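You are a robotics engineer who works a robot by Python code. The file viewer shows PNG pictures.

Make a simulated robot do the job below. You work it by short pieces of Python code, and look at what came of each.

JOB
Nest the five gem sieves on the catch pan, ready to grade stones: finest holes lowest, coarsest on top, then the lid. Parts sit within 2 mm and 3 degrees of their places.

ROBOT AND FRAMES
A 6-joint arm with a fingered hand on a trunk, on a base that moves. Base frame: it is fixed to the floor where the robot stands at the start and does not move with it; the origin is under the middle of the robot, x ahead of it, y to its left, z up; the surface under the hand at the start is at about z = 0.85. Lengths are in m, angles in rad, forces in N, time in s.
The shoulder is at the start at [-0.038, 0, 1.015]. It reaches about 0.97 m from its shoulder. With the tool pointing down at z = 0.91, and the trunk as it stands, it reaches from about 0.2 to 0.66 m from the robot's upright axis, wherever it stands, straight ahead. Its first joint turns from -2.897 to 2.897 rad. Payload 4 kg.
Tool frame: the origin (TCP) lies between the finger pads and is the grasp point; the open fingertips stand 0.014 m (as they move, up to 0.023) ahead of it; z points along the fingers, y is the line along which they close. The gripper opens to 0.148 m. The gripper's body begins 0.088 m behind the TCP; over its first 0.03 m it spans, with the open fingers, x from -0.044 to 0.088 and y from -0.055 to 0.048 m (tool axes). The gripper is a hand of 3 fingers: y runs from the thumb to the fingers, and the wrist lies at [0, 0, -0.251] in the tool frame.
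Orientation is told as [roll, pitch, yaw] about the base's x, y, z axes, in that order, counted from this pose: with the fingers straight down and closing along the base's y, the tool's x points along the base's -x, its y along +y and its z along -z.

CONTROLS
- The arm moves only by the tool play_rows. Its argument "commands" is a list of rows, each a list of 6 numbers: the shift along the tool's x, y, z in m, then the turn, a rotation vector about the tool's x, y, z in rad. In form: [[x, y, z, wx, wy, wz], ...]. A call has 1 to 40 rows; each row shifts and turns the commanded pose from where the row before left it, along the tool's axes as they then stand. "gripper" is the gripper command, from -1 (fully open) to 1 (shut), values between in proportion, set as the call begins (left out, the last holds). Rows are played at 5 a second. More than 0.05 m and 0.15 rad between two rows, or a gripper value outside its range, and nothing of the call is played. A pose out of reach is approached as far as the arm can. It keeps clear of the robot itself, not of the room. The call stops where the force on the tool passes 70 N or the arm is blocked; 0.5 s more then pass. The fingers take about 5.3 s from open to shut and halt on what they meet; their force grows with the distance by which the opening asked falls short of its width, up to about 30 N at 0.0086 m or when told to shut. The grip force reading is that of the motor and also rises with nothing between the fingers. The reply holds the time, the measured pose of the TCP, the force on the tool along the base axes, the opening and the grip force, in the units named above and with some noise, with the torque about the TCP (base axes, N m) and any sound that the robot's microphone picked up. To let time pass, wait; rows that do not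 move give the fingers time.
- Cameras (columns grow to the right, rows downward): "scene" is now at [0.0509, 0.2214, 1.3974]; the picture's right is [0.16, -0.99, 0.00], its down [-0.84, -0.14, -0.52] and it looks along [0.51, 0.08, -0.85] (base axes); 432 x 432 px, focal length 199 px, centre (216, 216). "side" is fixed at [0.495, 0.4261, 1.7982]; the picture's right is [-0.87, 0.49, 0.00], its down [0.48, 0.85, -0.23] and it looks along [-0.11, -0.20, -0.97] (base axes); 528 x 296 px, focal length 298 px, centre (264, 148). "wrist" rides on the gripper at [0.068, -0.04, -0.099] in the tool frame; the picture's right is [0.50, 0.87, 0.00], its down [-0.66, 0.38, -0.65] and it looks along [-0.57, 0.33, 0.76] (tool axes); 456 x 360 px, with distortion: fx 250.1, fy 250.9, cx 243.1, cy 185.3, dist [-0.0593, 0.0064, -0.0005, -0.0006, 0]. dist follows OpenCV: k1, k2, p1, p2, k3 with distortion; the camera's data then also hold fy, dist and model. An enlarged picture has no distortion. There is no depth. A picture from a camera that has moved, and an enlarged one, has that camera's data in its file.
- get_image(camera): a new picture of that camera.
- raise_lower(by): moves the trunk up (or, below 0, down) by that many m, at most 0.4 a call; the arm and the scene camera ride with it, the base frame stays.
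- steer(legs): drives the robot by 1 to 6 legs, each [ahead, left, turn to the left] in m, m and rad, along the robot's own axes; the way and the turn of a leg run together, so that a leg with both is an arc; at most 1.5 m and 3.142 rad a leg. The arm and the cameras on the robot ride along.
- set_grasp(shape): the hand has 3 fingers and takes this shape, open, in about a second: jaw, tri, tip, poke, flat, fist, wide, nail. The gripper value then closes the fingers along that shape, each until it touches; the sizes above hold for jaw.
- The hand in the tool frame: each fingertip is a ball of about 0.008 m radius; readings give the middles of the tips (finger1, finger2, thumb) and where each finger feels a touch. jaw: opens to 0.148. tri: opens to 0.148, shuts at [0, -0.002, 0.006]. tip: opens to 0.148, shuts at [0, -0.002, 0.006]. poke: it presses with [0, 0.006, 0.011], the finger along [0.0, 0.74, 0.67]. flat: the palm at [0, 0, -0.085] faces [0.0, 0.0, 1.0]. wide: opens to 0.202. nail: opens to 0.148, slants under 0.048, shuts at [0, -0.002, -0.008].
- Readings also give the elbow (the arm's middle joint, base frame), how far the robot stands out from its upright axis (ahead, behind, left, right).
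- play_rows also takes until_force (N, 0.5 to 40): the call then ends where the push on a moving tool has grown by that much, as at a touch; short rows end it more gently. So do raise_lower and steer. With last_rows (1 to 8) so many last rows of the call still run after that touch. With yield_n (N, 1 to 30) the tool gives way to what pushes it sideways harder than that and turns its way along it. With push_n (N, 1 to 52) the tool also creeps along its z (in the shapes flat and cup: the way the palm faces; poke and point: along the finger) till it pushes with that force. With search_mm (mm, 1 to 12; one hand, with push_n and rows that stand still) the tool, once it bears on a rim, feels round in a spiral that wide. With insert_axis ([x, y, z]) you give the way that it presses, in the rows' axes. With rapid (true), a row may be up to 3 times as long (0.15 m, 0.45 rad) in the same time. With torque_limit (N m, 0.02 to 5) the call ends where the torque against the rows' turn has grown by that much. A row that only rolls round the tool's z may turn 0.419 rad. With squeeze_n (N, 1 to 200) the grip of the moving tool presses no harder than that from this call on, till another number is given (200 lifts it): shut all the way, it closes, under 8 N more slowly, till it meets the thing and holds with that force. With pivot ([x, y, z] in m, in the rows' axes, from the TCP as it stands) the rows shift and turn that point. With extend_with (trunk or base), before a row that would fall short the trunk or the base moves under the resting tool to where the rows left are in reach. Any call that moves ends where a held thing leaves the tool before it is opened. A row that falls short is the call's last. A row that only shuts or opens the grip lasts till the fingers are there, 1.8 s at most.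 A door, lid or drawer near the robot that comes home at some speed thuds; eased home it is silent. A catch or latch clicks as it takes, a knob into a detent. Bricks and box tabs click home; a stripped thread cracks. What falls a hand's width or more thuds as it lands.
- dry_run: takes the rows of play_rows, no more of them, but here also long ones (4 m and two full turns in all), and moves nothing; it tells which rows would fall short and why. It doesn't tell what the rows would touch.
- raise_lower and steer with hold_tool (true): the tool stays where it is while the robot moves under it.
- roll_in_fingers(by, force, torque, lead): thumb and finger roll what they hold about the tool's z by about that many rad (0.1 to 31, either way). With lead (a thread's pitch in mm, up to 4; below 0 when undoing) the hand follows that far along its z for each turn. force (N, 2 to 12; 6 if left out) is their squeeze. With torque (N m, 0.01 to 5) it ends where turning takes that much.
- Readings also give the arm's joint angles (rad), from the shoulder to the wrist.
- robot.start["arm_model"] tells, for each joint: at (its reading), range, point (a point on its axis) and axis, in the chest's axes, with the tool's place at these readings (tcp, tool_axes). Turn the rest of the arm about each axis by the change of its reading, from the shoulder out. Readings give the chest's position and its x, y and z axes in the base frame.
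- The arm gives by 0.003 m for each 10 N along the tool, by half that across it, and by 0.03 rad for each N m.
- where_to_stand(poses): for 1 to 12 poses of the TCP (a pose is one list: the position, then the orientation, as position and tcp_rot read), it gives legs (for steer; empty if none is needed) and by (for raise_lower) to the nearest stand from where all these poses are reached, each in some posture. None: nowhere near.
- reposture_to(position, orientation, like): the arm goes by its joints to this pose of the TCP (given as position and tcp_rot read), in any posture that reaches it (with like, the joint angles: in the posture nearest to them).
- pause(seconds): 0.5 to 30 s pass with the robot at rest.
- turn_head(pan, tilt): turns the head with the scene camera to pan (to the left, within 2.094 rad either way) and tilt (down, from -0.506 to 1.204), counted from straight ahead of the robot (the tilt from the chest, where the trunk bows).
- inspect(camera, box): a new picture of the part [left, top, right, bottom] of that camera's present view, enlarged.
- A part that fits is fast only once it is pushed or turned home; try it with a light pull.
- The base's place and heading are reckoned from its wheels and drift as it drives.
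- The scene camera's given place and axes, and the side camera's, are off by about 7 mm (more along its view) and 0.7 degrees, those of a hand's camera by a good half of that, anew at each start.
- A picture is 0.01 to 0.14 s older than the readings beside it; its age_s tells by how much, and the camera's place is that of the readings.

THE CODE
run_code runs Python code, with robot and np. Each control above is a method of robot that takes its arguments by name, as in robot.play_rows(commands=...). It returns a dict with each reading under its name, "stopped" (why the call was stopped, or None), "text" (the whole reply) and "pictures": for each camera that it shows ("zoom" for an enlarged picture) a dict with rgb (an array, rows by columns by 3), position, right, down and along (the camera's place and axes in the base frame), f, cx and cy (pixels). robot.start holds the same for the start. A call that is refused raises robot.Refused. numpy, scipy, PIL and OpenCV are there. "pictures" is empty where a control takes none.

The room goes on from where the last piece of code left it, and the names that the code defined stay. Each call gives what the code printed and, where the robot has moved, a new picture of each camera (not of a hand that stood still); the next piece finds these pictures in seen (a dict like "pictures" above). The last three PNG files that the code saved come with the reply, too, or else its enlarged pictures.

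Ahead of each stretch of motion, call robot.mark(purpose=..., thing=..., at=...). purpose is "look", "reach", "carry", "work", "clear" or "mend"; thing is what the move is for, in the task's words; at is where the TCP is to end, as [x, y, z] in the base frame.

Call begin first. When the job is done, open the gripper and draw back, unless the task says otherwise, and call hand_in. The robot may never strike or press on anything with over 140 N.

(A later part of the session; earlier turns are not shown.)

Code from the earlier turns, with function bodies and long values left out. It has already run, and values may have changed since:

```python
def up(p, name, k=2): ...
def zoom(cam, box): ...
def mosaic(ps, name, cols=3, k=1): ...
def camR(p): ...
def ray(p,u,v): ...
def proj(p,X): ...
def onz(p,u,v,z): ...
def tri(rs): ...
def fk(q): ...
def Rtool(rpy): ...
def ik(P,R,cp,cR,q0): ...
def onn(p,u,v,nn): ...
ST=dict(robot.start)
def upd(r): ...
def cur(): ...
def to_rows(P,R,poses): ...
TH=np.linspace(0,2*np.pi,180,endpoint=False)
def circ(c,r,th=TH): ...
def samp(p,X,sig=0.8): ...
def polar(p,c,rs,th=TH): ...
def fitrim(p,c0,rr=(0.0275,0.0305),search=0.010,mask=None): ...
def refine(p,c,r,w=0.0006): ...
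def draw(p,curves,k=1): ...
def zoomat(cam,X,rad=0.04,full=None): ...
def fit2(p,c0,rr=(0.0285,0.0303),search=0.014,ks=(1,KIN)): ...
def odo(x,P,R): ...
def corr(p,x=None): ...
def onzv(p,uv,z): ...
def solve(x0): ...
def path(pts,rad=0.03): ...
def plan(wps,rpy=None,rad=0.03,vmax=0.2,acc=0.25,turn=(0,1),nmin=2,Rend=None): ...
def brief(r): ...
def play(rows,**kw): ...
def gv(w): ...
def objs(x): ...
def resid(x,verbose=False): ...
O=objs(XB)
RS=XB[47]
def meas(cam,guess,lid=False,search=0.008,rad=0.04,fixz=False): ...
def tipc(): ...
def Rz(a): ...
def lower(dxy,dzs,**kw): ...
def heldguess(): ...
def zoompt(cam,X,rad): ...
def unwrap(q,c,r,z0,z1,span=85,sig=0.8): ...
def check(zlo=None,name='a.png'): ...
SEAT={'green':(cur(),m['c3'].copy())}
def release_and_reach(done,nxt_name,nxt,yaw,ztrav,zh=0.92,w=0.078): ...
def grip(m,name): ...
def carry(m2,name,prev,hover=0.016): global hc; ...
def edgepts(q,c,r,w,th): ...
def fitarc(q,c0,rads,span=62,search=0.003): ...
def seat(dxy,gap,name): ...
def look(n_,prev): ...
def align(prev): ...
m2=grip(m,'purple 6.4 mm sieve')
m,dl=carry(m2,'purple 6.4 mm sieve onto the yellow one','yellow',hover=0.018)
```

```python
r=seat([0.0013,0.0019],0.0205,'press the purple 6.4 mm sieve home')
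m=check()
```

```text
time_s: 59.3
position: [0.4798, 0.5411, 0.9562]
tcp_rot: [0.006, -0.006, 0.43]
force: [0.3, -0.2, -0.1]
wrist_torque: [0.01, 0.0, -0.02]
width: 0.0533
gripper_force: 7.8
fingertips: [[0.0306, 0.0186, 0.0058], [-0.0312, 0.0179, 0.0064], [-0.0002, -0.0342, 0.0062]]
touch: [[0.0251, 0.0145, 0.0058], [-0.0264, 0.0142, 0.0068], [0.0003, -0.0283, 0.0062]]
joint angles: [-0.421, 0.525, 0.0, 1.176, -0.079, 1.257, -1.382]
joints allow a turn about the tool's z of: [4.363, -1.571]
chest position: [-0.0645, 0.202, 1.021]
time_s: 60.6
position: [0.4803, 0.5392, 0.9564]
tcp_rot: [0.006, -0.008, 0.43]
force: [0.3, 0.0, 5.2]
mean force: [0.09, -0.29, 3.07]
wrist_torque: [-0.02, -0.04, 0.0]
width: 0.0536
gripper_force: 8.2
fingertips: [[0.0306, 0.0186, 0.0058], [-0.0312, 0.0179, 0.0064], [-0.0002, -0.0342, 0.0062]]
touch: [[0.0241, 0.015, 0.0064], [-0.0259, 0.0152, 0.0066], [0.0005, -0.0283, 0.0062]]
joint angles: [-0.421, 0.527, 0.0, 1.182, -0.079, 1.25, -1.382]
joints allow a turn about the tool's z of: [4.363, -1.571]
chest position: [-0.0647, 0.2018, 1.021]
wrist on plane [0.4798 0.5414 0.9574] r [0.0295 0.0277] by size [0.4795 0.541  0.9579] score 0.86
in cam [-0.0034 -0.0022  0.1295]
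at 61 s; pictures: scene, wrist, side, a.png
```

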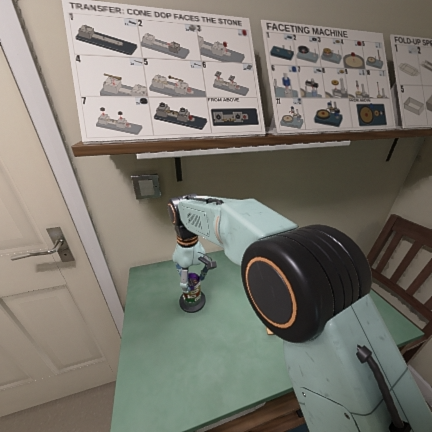

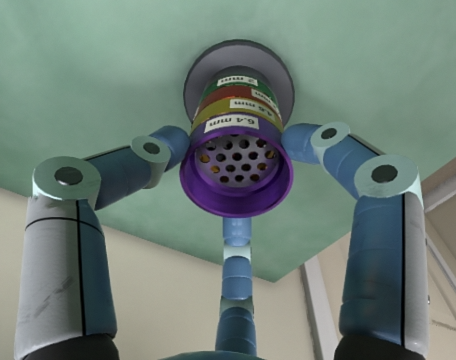

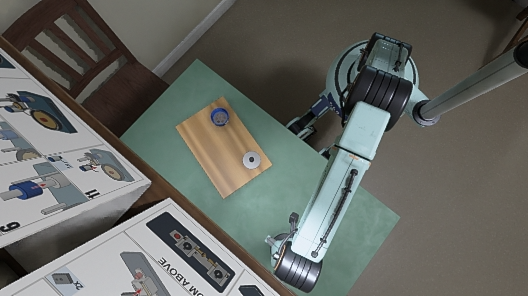

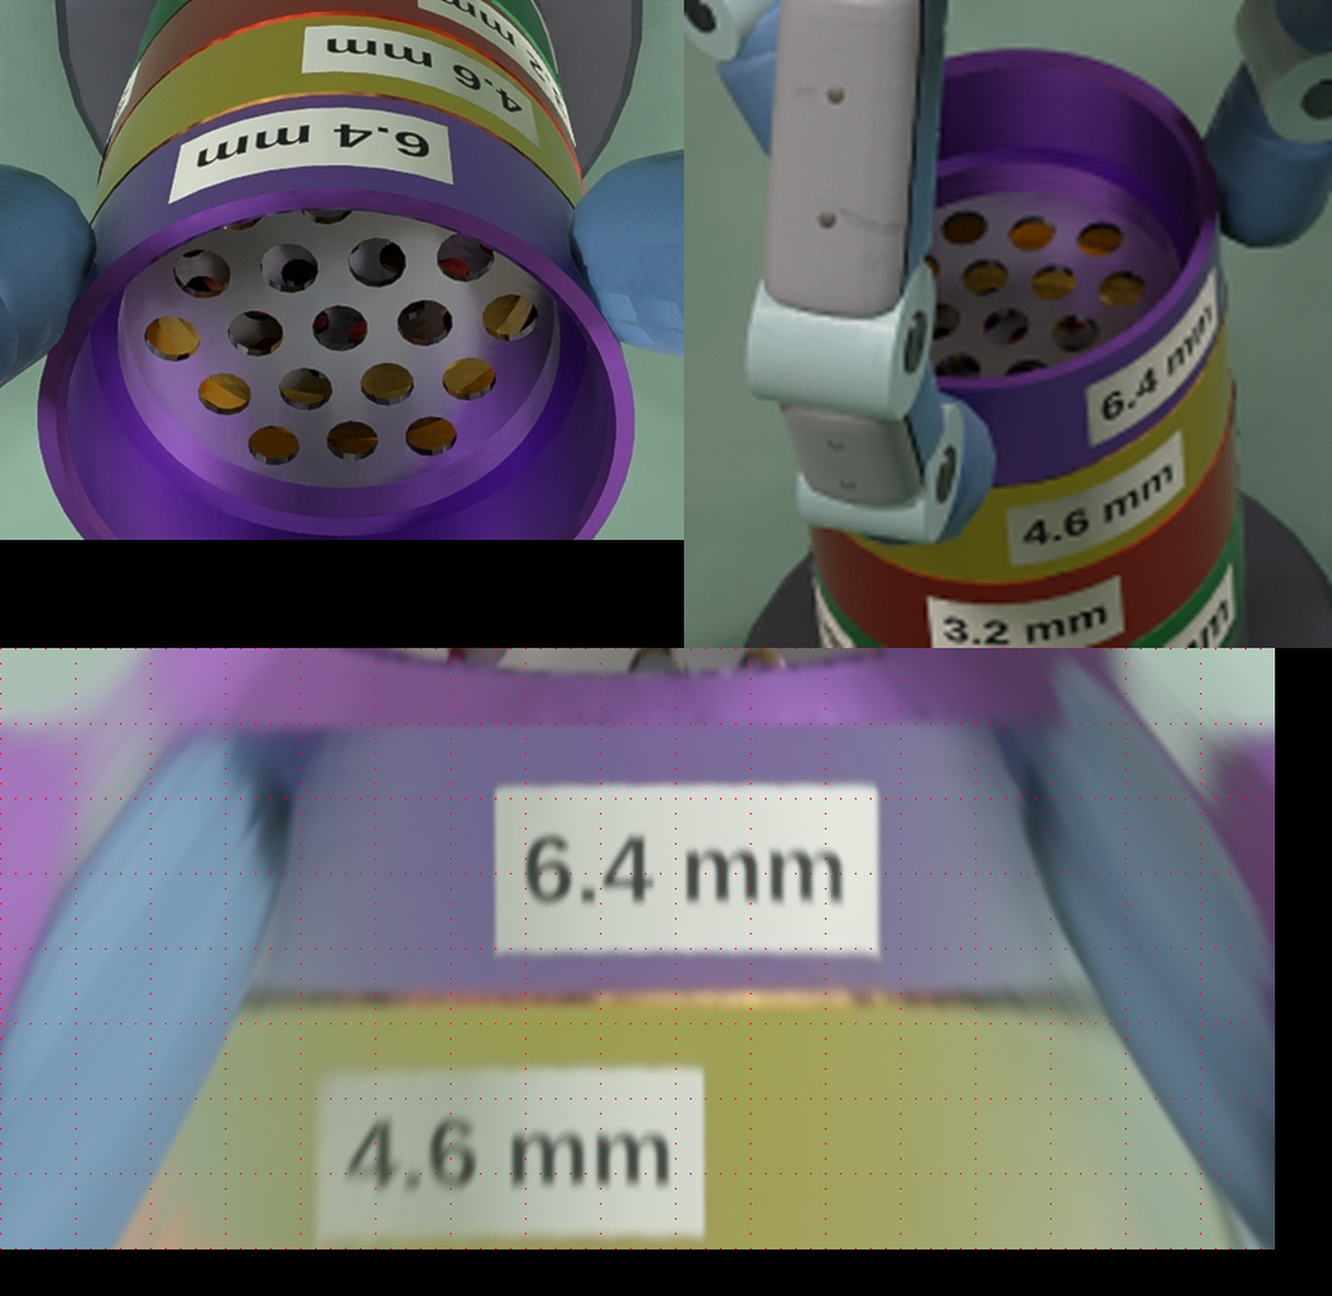

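```python
SEAT['purple']=((np.array([0.4792,0.5400,0.9562]),cur()[1]),np.r_[m['c3'][:2],0.9579])
hc=np.array([-0.0035,-0.0031,0.129])
r=release_and_reach('purple 6.4 mm sieve','blue 9 mm sieve',O['blue']-[0,0.001,0],np.radians(-27),1.004)
m=look('blue','purple')
```

```text
time_s: 62.1
position: [0.4803, 0.5392, 0.9563]
tcp_rot: [0.006, -0.006, 0.43]
force: [0.6, -0.3, 0.2]
mean force: [-0.01, -0.14, 0.47]
wrist_torque: [0.01, 0.01, 0.0]
width: 0.0779
gripper_force: 0.0
fingertips: [[0.0413, 0.0238, 0.0057], [-0.0404, 0.0239, 0.0062], [-0.0009, -0.0472, 0.0062]]
joint angles: [-0.421, 0.527, 0.0, 1.182, -0.079, 1.253, -1.382]
joints allow a turn about the tool's z of: [4.363, -1.571]
chest position: [-0.0645, 0.202, 1.021]
time_s: 66.2
position: [0.4593, 0.0825, 0.9182]
tcp_rot: [-0.004, -0.001, -0.466]
force: [0.1, 0.0, -0.6]
wrist_torque: [0.0, 0.02, -0.02]
width: 0.078
gripper_force: 0.1
fingertips: [[0.0413, 0.0238, 0.0057], [-0.0404, 0.0239, 0.0062], [-0.0009, -0.0472, 0.0062]]
joint angles: [0.463, 0.298, 0.0, 1.696, 0.098, 0.977, -1.435]
joints allow a turn about the tool's z of: [4.363, -1.571]
chest position: [-0.0645, 0.202, 1.021]
wrist on plane [0.4572 0.0801 0.8853] r [0.0291 0.0272] by size [0.458  0.0801 0.8839] score 0.86
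side on plane [0.4797 0.5408 0.9579] r [0.0294 0.0275] by size [0.4797 0.5407 0.9587] score 0.96
scene on plane [0.4808 0.5415 0.9579] r [0.0296 0.0278] by size [0.4773 0.5406 0.9616] score 0.86
hand axis [0.4601 0.0826 0.92  ]
at 66 s; pictures: scene, wrist, side, a.png
```

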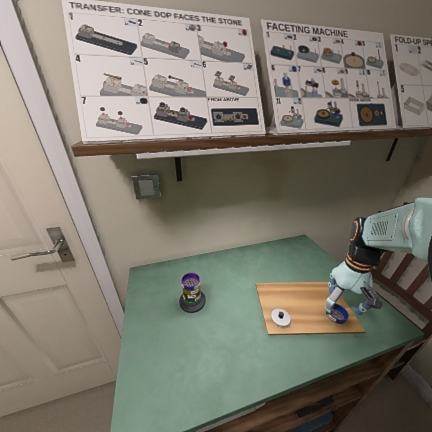

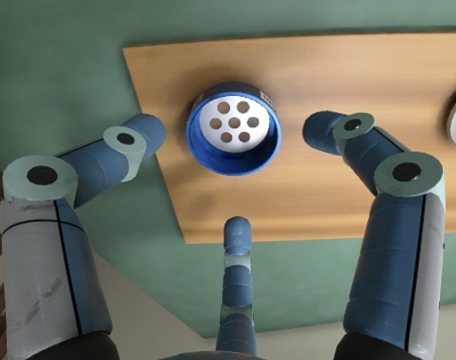

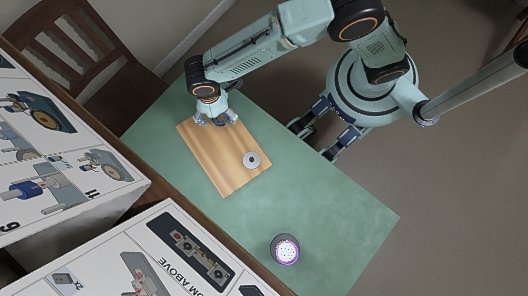

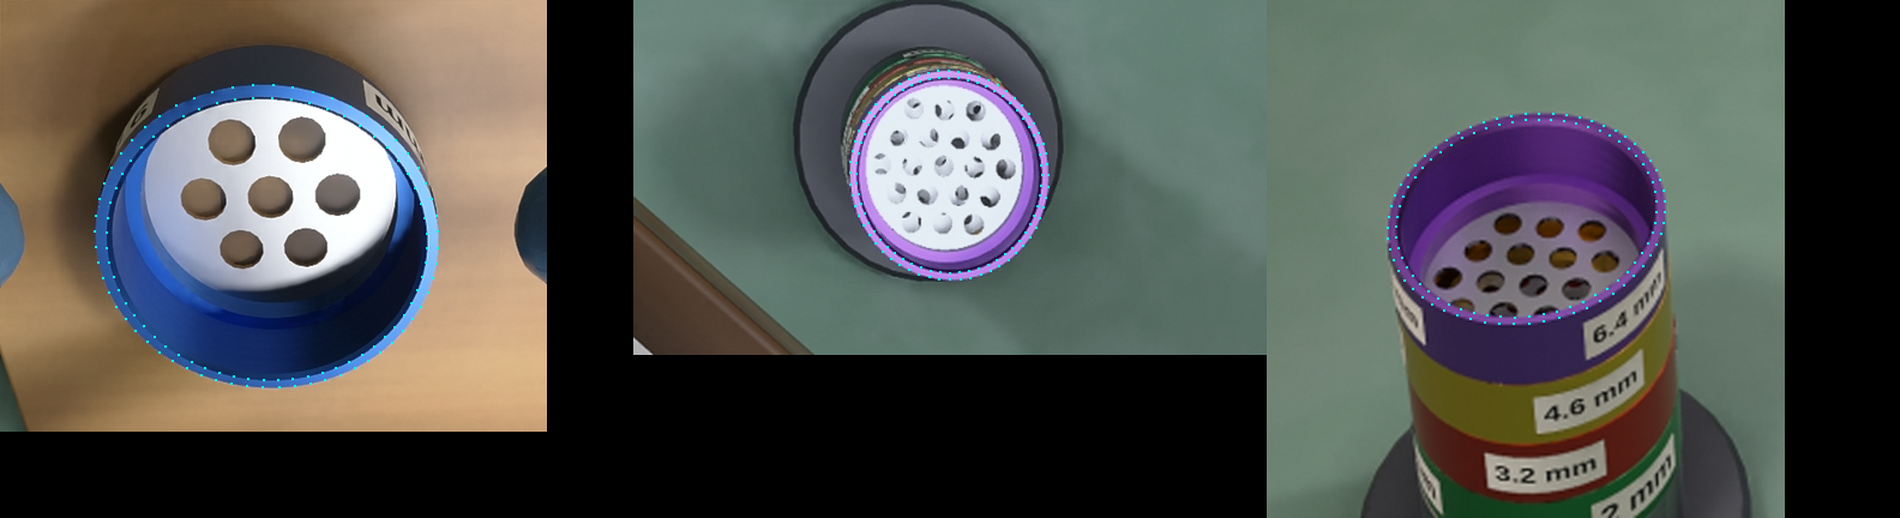

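```python
m2=grip(m,'blue 9 mm sieve')
m,dl=carry(m2,'blue 9 mm sieve onto the purple one','purple',hover=0.017)
zz=zoom('scene',[140,130,260,250]); up(zz,'b.png')
```

```text
time_s: 67.5
position: [0.4567, 0.078, 0.8827]
tcp_rot: [-0.004, -0.001, -0.466]
force: [-0.5, -0.2, -0.1]
wrist_torque: [-0.01, 0.02, 0.02]
width: 0.078
gripper_force: 0.1
fingertips: [[0.0413, 0.0238, 0.0057], [-0.0404, 0.0239, 0.0062], [-0.0009, -0.0472, 0.0062]]
joint angles: [0.463, 0.342, 0.0, 1.742, 0.105, 0.89, -1.447]
joints allow a turn about the tool's z of: [4.363, -1.571]
chest position: [-0.0645, 0.202, 1.021]
wrist on plane [0.4567 0.0804 0.8839] r [0.0295 0.0276] by size [0.4564 0.0804 0.8843] score 0.84
off [ 0.0006  0.0002 -0.0006]
time_s: 68.9
position: [0.4568, 0.078, 0.8826]
tcp_rot: [-0.004, -0.001, -0.466]
force: [-0.3, 0.2, -0.6]
mean force: [0.19, -0.17, 0.35]
wrist_torque: [0.04, 0.0, 0.0]
width: 0.055
gripper_force: 7.9
fingertips: [[0.0301, 0.0171, 0.006], [-0.0302, 0.0178, 0.0061], [0.0001, -0.0346, 0.0058]]
touch: [[0.0261, 0.0143, 0.0061], [-0.0257, 0.0153, 0.0058], [0.0004, -0.0281, 0.0063]]
joint angles: [0.463, 0.342, 0.0, 1.742, 0.105, 0.888, -1.447]
joints allow a turn about the tool's z of: [4.363, -1.571]
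chest position: [-0.0645, 0.202, 1.021]
wrist on plane [0.4563 0.08   0.8849] r [0.0294 0.0275] by size [0.4564 0.08   0.8848] score 0.85
off [ 0.0006 -0.0003 -0.0001]
time_s: 73.0
position: [0.4787, 0.5401, 0.9909]
tcp_rot: [0.0, -0.002, 0.431]
force: [0.2, -0.3, -0.4]
wrist_torque: [0.01, 0.0, -0.01]
width: 0.0547
gripper_force: 8.9
fingertips: [[0.0313, 0.0176, 0.0064], [-0.0298, 0.0175, 0.0066], [0.0002, -0.0342, 0.0058]]
touch: [[0.0254, 0.0141, 0.0058], [-0.0262, 0.0158, 0.0061], [-0.0005, -0.0282, 0.0046]]
joint angles: [-0.429, 0.51, 0.0, 1.108, -0.082, 1.346, -1.382]
joints allow a turn about the tool's z of: [4.363, -1.571]
chest position: [-0.0644, 0.2021, 1.021]
wrist on plane [0.4791 0.5394 0.9924] r [0.0295 0.0276] by size [0.4789 0.5392 0.9926] score 0.81
in cam [-0.0037 -0.0028  0.129 ]
stack [0.4801 0.5402 0.9579] 0.65 delta [ 0.0011  0.001  -0.0347]
scene on plane [0.4794 0.541  0.9926] r [0.0296 0.0277] by size [0.4761 0.5401 0.996 ] score 0.47
at 73 s; pictures: scene, wrist, side, a.png, b.png
```

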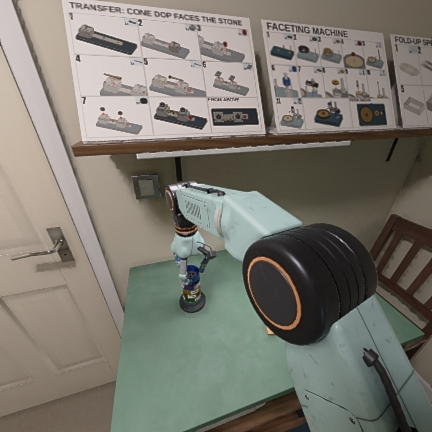

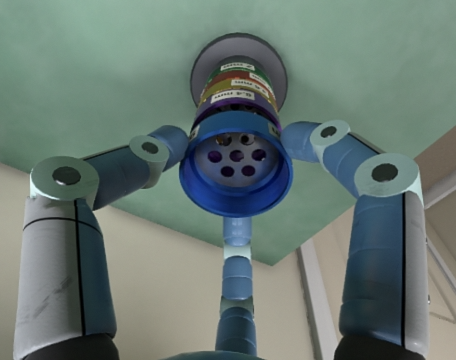

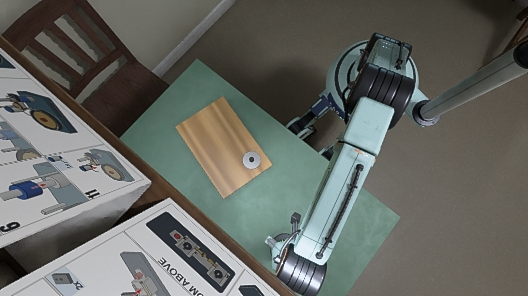

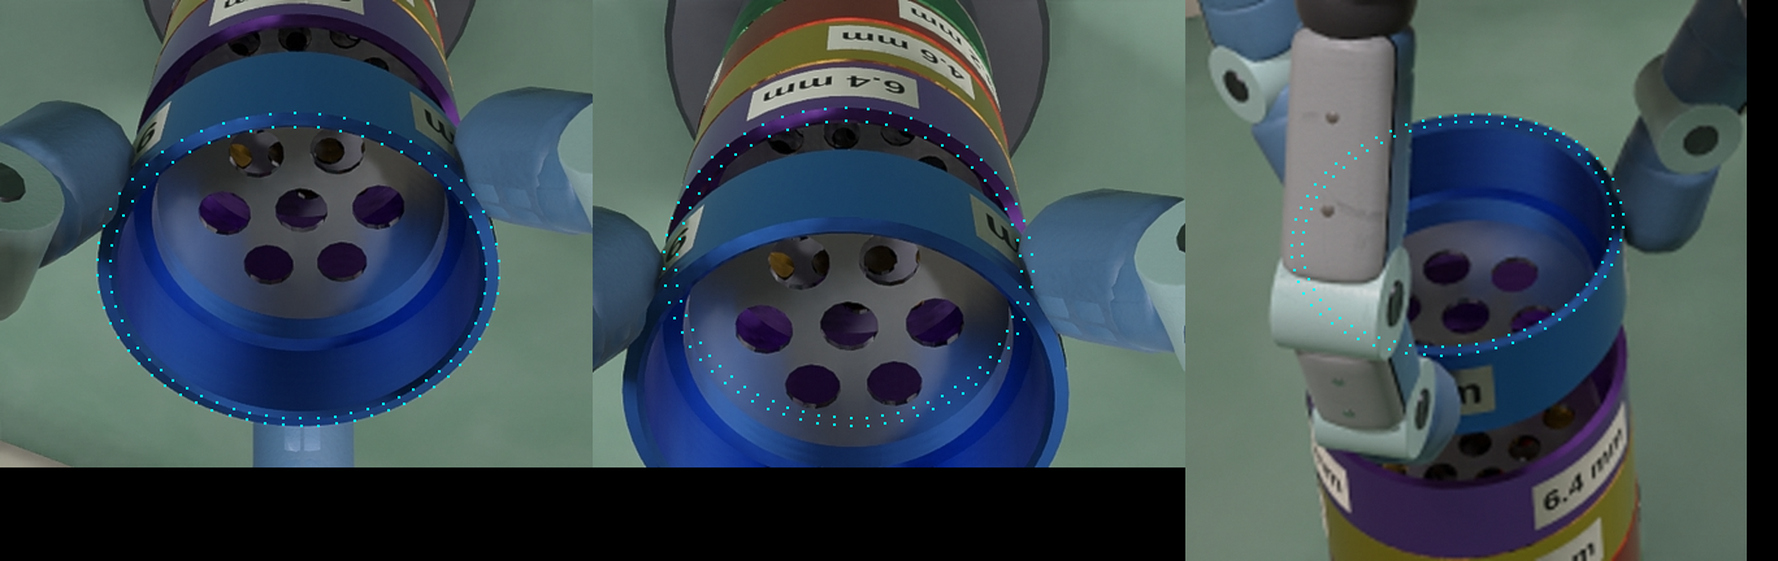

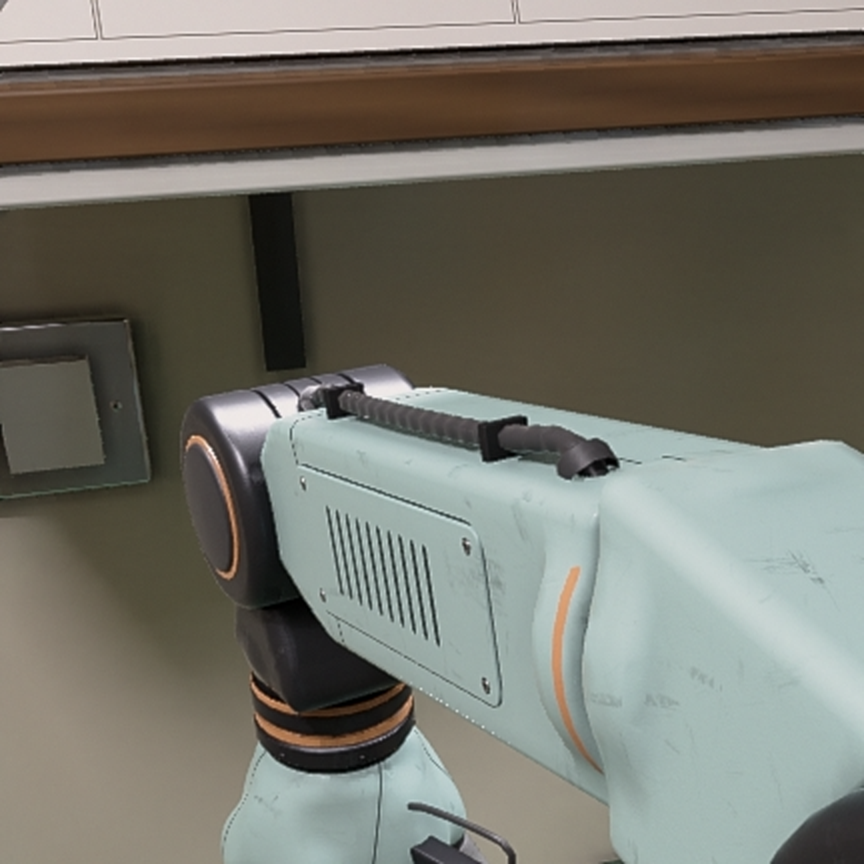

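```python
r=seat([0.0002,0.0004],0.0167,'press the blue 9 mm sieve home')
m=check()
# lid geometry from the fixed cameras
ql=corr(zoomat('scene',O['lid']+[0,0,0.008],0.036)); c,r_,s=fit2(ql,O['lid'],rr=(0.0279,0.0288),search=0.004,ks=(1,)); print(c,r_,s)
qd=corr(zoomat('side',O['lid'],0.036)); ck,rk,s=fit2(qd,np.r_[O['lid'][:2],0.8845],rr=(0.0072,0.009),search=0.003,ks=(1,)); print(ck,rk,s)
mosaic([draw(ql,[circ(c,r_[0],TH[::3]),circ(c,rk[0],TH[::6]),circ(c+[0,0,0.0145],rk[0],TH[::6]),circ(c-[0,0,0.003],RS,TH[::3])],2),draw(qd,[circ(ck,rk[0],TH[::6])],2)],'b.png',2,0.9)
```

```text
time_s: 74.3
position: [0.4789, 0.5407, 0.9761]
tcp_rot: [0.0, -0.002, 0.431]
force: [0.4, -0.2, 0.3]
wrist_torque: [0.01, 0.03, 0.02]
width: 0.0552
gripper_force: 8.1
fingertips: [[0.0292, 0.0168, 0.0059], [-0.0306, 0.0178, 0.0058], [0.0002, -0.0342, 0.0058]]
touch: [[0.0257, 0.0143, 0.0058], [-0.0263, 0.0145, 0.0055], [0.0006, -0.0291, 0.0051]]
joint angles: [-0.428, 0.518, 0.0, 1.133, -0.082, 1.314, -1.381]
joints allow a turn about the tool's z of: [4.363, -1.571]
chest position: [-0.0644, 0.202, 1.021]
time_s: 75.5
position: [0.4793, 0.5405, 0.9722]
tcp_rot: [-0.002, -0.004, 0.431]
force: [0.6, 0.2, 3.8]
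mean force: [0.16, -0.16, 2.52]
wrist_torque: [-0.02, -0.03, -0.01]
width: 0.0552
gripper_force: 8.1
fingertips: [[0.0292, 0.0168, 0.0059], [-0.0306, 0.0178, 0.0058], [0.0001, -0.0336, 0.0049]]
touch: [[0.0246, 0.0152, 0.0053], [-0.0261, 0.0151, 0.0067], [0.0006, -0.0291, 0.0049]]
joint angles: [-0.428, 0.52, 0.0, 1.141, -0.084, 1.302, -1.379]
joints allow a turn about the tool's z of: [4.363, -1.571]
chest position: [-0.0647, 0.2019, 1.021]
wrist on plane [0.4783 0.5417 0.9751] r [0.0296 0.0278] by size [0.4779 0.5412 0.976 ] score 0.82
in cam [-0.0038 -0.0022  0.1288]
[0.4459 0.2598 0.87  ] [0.0402] 0.10555555555555556
[0.4353 0.2556 0.8845] [0.0079] 0.9166666666666666
at 76 s; pictures: scene, wrist, side, a.png, b.png
```

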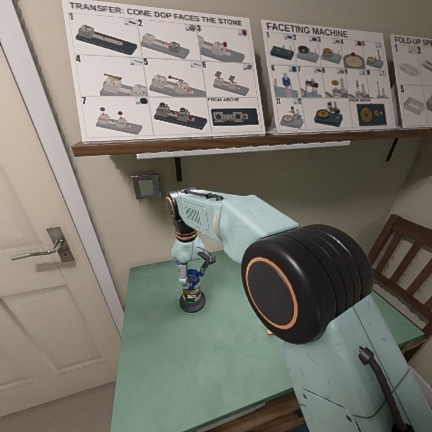

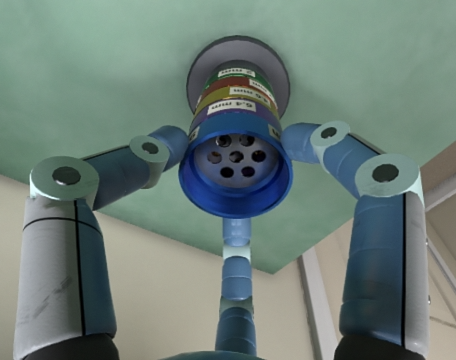

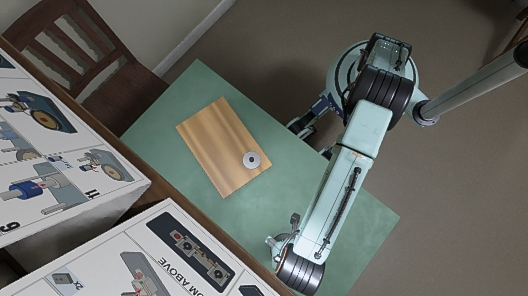

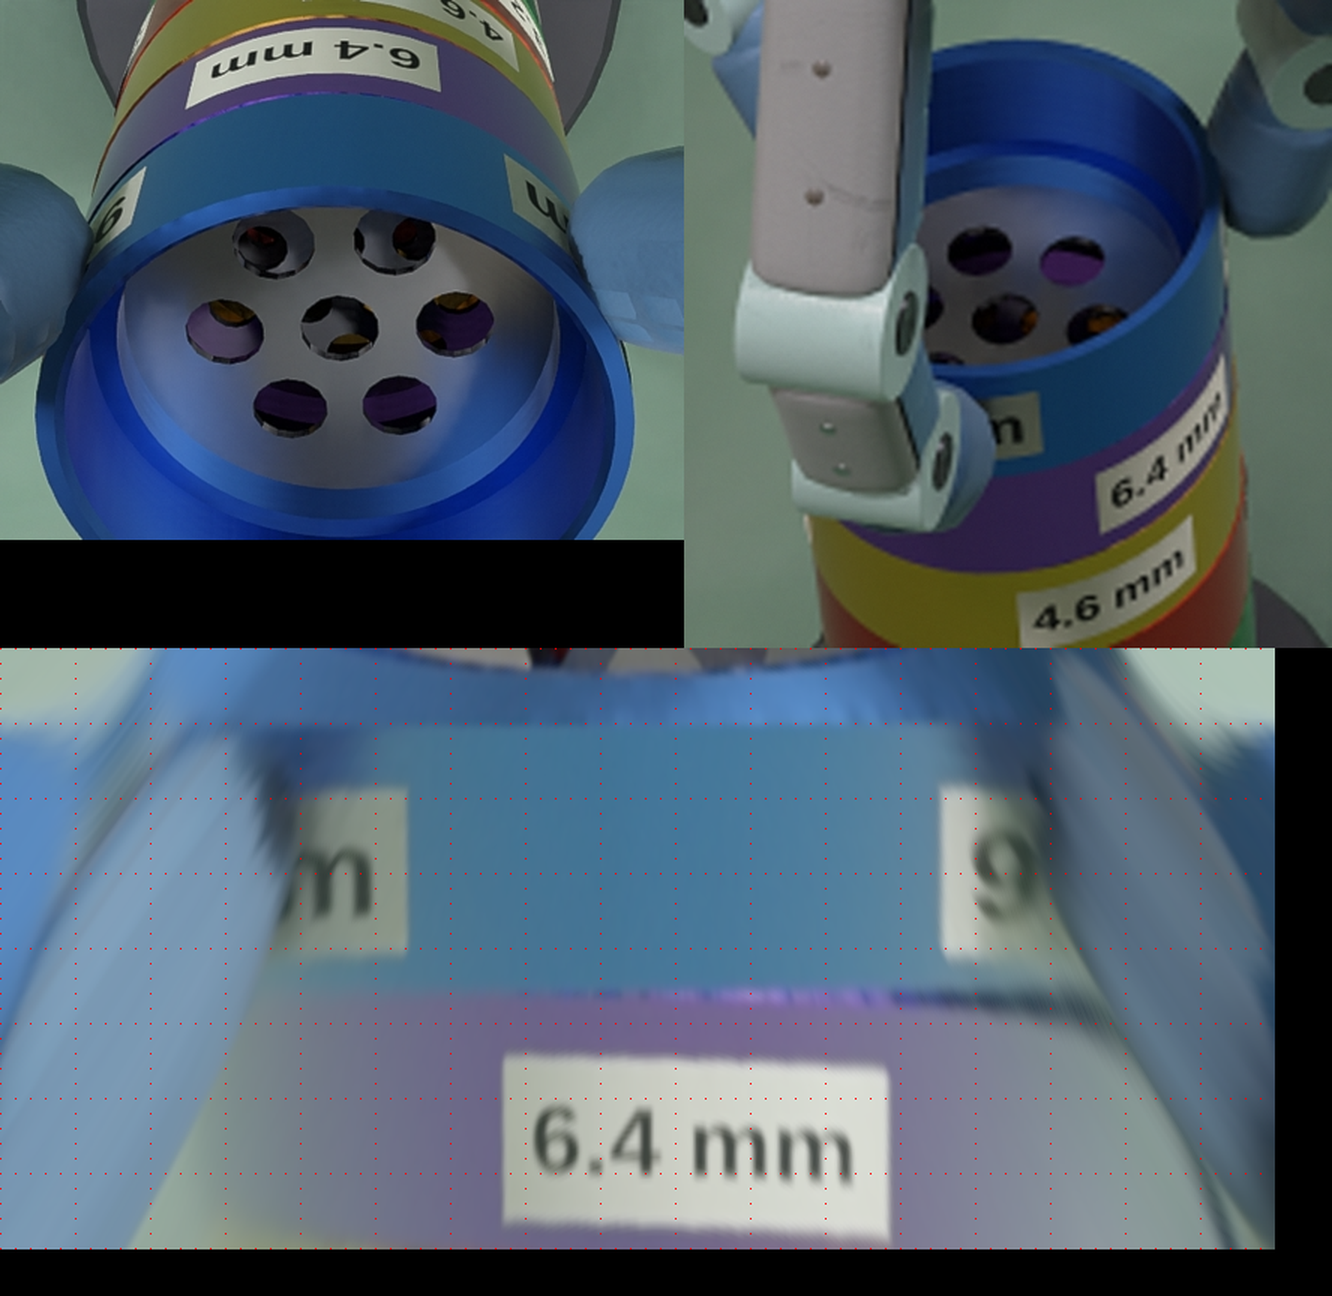

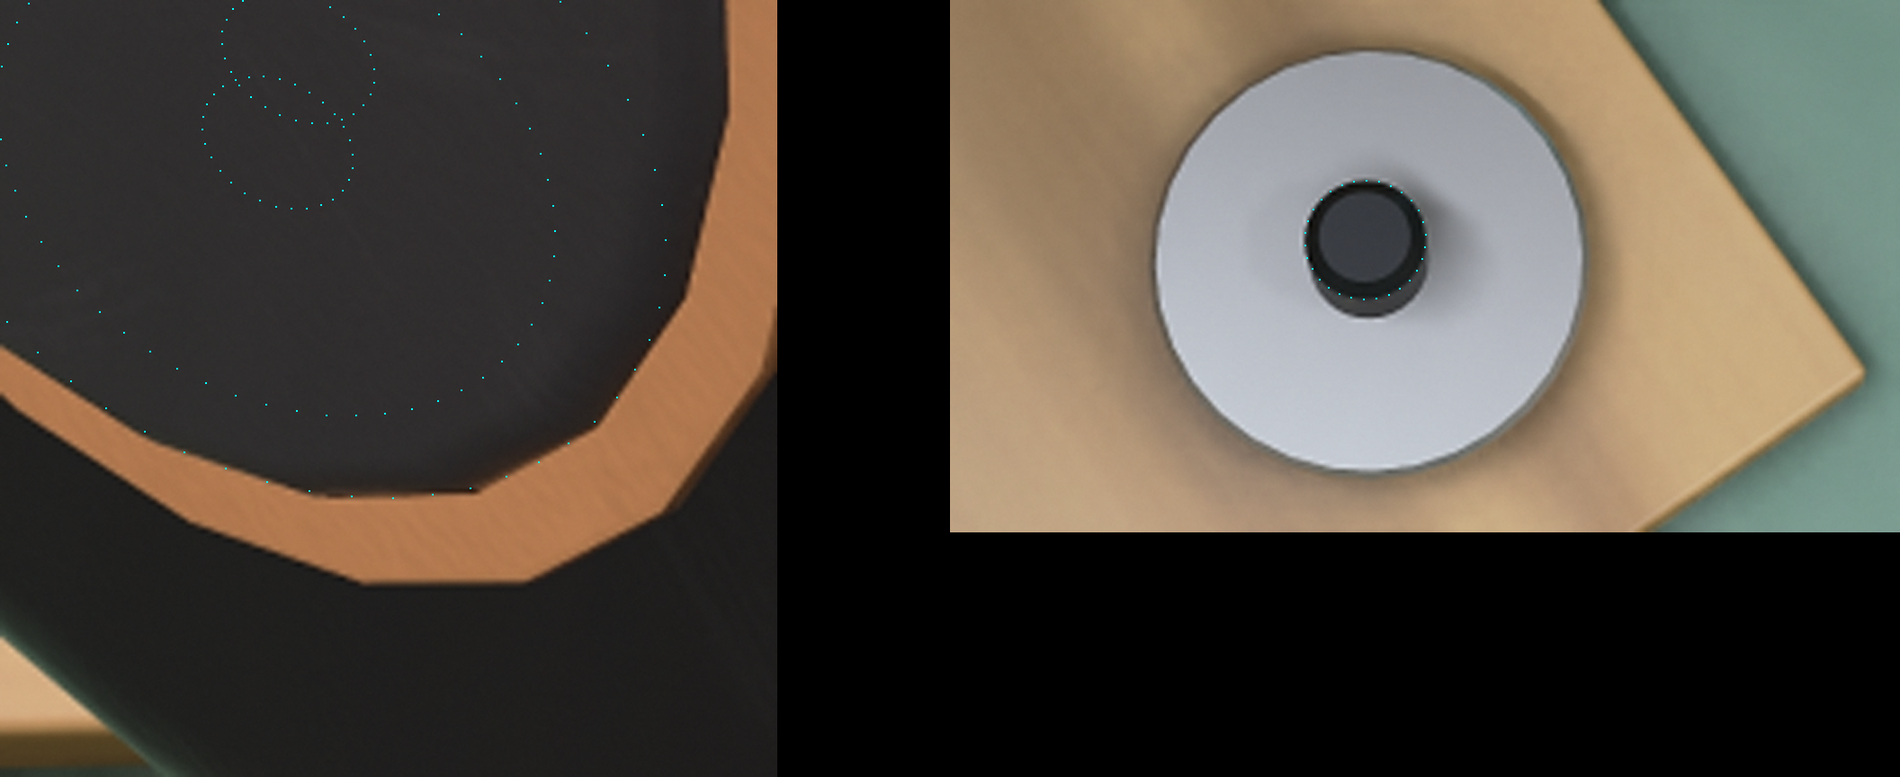

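```python
SEAT['blue']=((np.array([0.4790,0.5402,0.9735]),cur()[1]),np.array([0.4785,0.5408,0.9758]))
hc=np.array([-0.0036,-0.0029,0.129])
ZG=0.886
r=release_and_reach('blue 9 mm sieve','lid',O['lid']-[0,0.001,0],np.radians(-5),1.018,zh=0.922)
m=look('lid','blue')
def tipsil(q,r=0.008):
    P,R=cur(); out=[]
    for t in ST['fingertips']:
        c=P+R@np.array(t); d=c-q['position']; d/=np.linalg.norm(d); a=np.cross(d,[0,0,1.]); a/=np.linalg.norm(a); b=np.cross(d,a)
        out.append(c+r*(np.outer(np.cos(TH[::6]),a)+np.outer(np.sin(TH[::6]),b)))
    return out
P,R=cur()
qs=zoompt('scene',P-[0,0,0.015],0.075); qw=zoompt('wrist',P,0.06)
mosaic([draw(qs,tipsil(qs),2),draw(qw,tipsil(qw),2)],'b.png',2,1)
```

```text
time_s: 77.1
position: [0.4792, 0.5404, 0.9722]
tcp_rot: [0.0, -0.002, 0.431]
force: [-0.6, 0.4, -1.0]
mean force: [-0.15, -0.06, 0.58]
wrist_torque: [-0.03, 0.01, 0.0]
width: 0.0775
gripper_force: 0.1
fingertips: [[0.0398, 0.0228, 0.0061], [-0.0399, 0.0232, 0.0055], [0.0, -0.0472, 0.0051]]
joint angles: [-0.428, 0.52, 0.0, 1.141, -0.082, 1.304, -1.381]
joints allow a turn about the tool's z of: [4.363, -1.571]
chest position: [-0.0645, 0.202, 1.021]
time_s: 80.2
position: [0.4357, 0.2552, 0.921]
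tcp_rot: [0.0, -0.004, -0.08]
force: [0.0, -0.1, 0.5]
wrist_torque: [0.01, 0.03, -0.01]
width: 0.0776
gripper_force: 0.0
fingertips: [[0.0398, 0.0228, 0.0061], [-0.0399, 0.0232, 0.0055], [0.0, -0.0472, 0.0051]]
joint angles: [0.087, 0.187, 0.0, 1.836, 0.019, 0.925, -1.407]
joints allow a turn about the tool's z of: [4.363, -1.571]
chest position: [-0.0644, 0.202, 1.021]
wrist on plane [0.434  0.2544 0.87  ] r [0.0283] by size [0.4342 0.2544 0.8696] score 0.99
side on plane [0.4789 0.5413 0.9758] r [0.0295 0.0276] by size [0.4789 0.541  0.9777] score 0.97
scene on plane [0.4801 0.5418 0.9758] r [0.0296 0.0278] by size [0.4767 0.5409 0.9794] score 0.86
hand axis [0.4347 0.2552 0.9241]
at 80 s; pictures: scene, wrist, side, a.png, b.png
```

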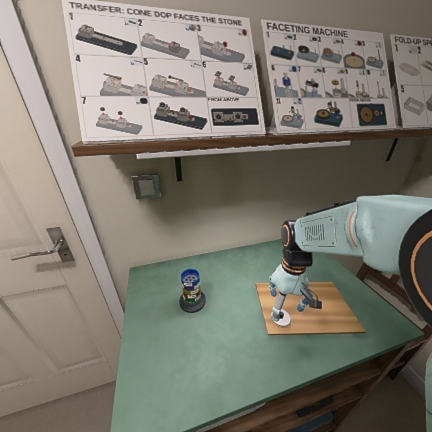

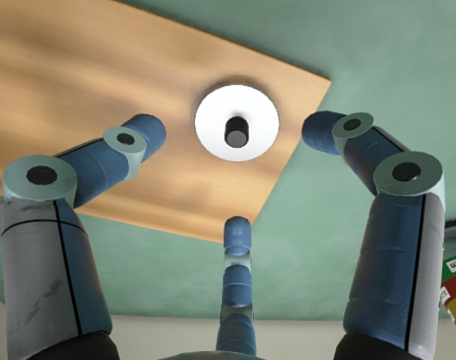

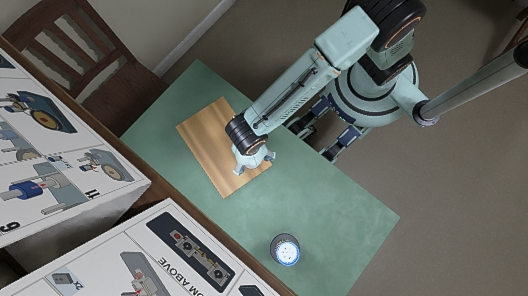

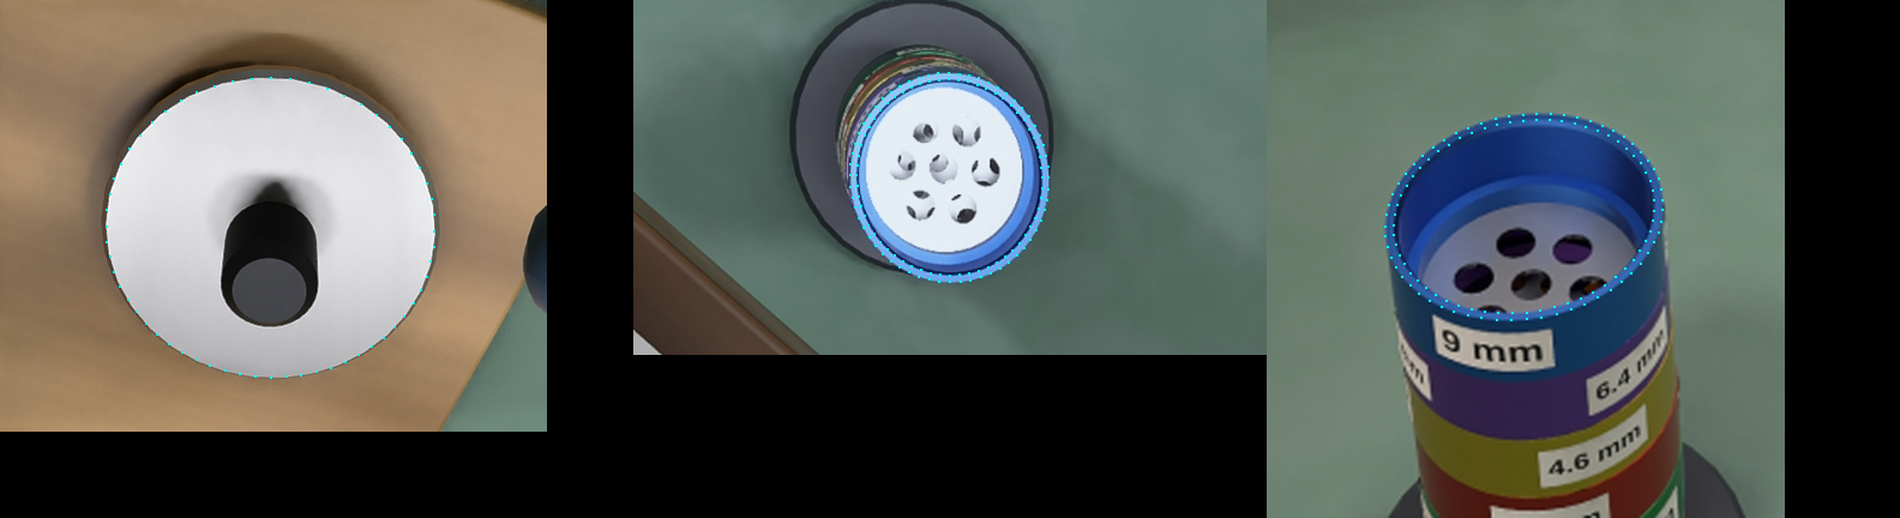

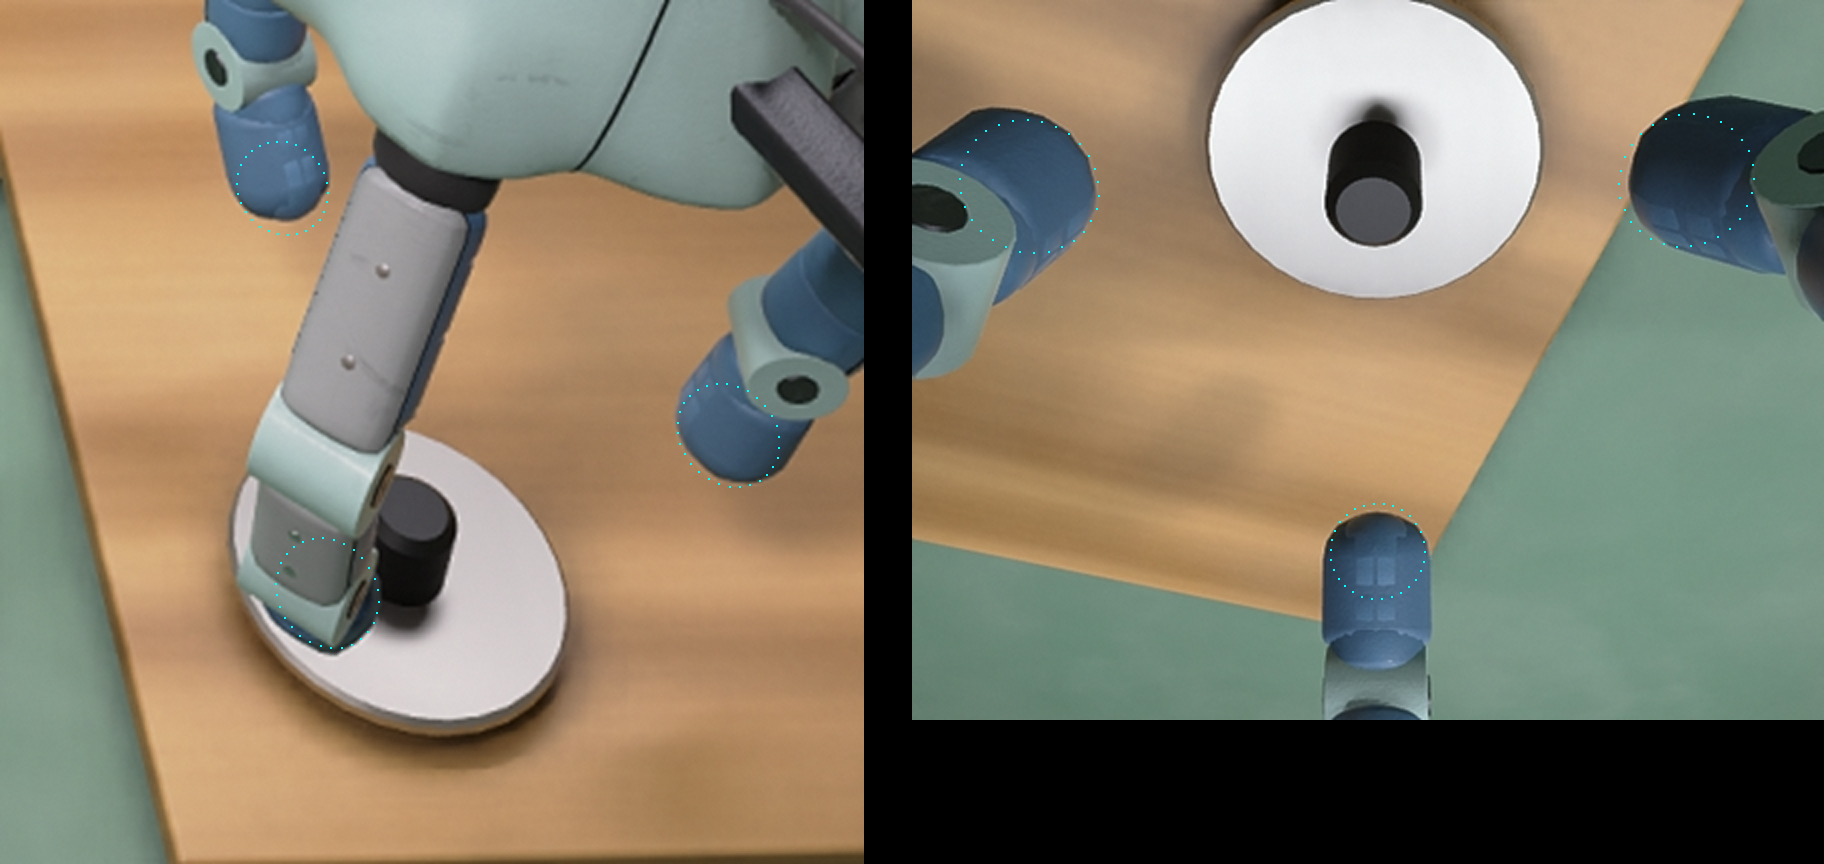

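```python
P,R=cur(); d=m['c3']-heldguess(); g=P+np.r_[d[:2],-0.0358]
robot.mark(purpose='reach',thing='lid (its knob)',at=g.tolist())
r=play(plan([g+[0,0,0.022],g],rad=0.012,vmax=0.05,acc=0.08),gripper=gv(0.034))
m2=meas('wrist',m['c3'],lid=True); e=m2['c3']-heldguess(); print('off',e)
assert r['stopped'] is None and np.linalg.norm(e[:2])<0.003 and -0.0205<e[2]<-0.016 and r['force'][2]<2
r=play([[0]*6],gripper=1,squeeze_n=8)
m2=meas('wrist',m2['c3'],lid=True); print('off',m2['c3']-heldguess())
mosaic([m2['im'],zoompt('scene',O['lid']+[0,0,0.01],0.055)],'a.png',2,1.7)
```

```text
time_s: 82.1
position: [0.4365, 0.2549, 0.8849]
tcp_rot: [0.0, -0.004, -0.08]
force: [-0.6, 0.4, -0.4]
wrist_torque: [-0.01, 0.01, 0.0]
width: 0.0349
gripper_force: 0.2
fingertips: [[0.0214, 0.0114, 0.0056], [-0.021, 0.012, 0.0064], [-0.0001, -0.0248, 0.0065]]
joint angles: [0.089, 0.237, 0.0, 1.876, 0.021, 0.833, -1.412]
joints allow a turn about the tool's z of: [4.363, -1.571]
chest position: [-0.0645, 0.202, 1.021]
wrist on plane [0.4334 0.2551 0.8696] r [0.0282] by size [0.4337 0.2552 0.8691] score 0.65
off [-0.0003  0.0005 -0.0194]
time_s: 83.8
position: [0.4366, 0.255, 0.8847]
tcp_rot: [0.0, -0.006, -0.08]
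force: [0.0, -0.7, -0.3]
mean force: [-0.29, -0.1, 0.03]
wrist_torque: [-0.03, 0.0, 0.0]
width: 0.0113
gripper_force: 5.8
fingertips: [[0.0136, 0.0073, 0.0059], [-0.0121, 0.0064, 0.0062], [-0.0002, -0.0125, 0.0062]]
touch: [[0.0073, 0.0048, 0.0057], [-0.0067, 0.0052, 0.0044], [-0.0011, -0.0061, 0.006]]
joint angles: [0.089, 0.237, 0.0, 1.876, 0.021, 0.831, -1.41]
joints allow a turn about the tool's z of: [4.363, -1.571]
chest position: [-0.0645, 0.202, 1.021]
wrist on plane [0.4342 0.2557 0.8691] r [0.0284] by size [0.4341 0.2557 0.8693] score 0.55
off [ 0.      0.0008 -0.019 ]
at 84 s; pictures: scene, wrist, side, a.png
```

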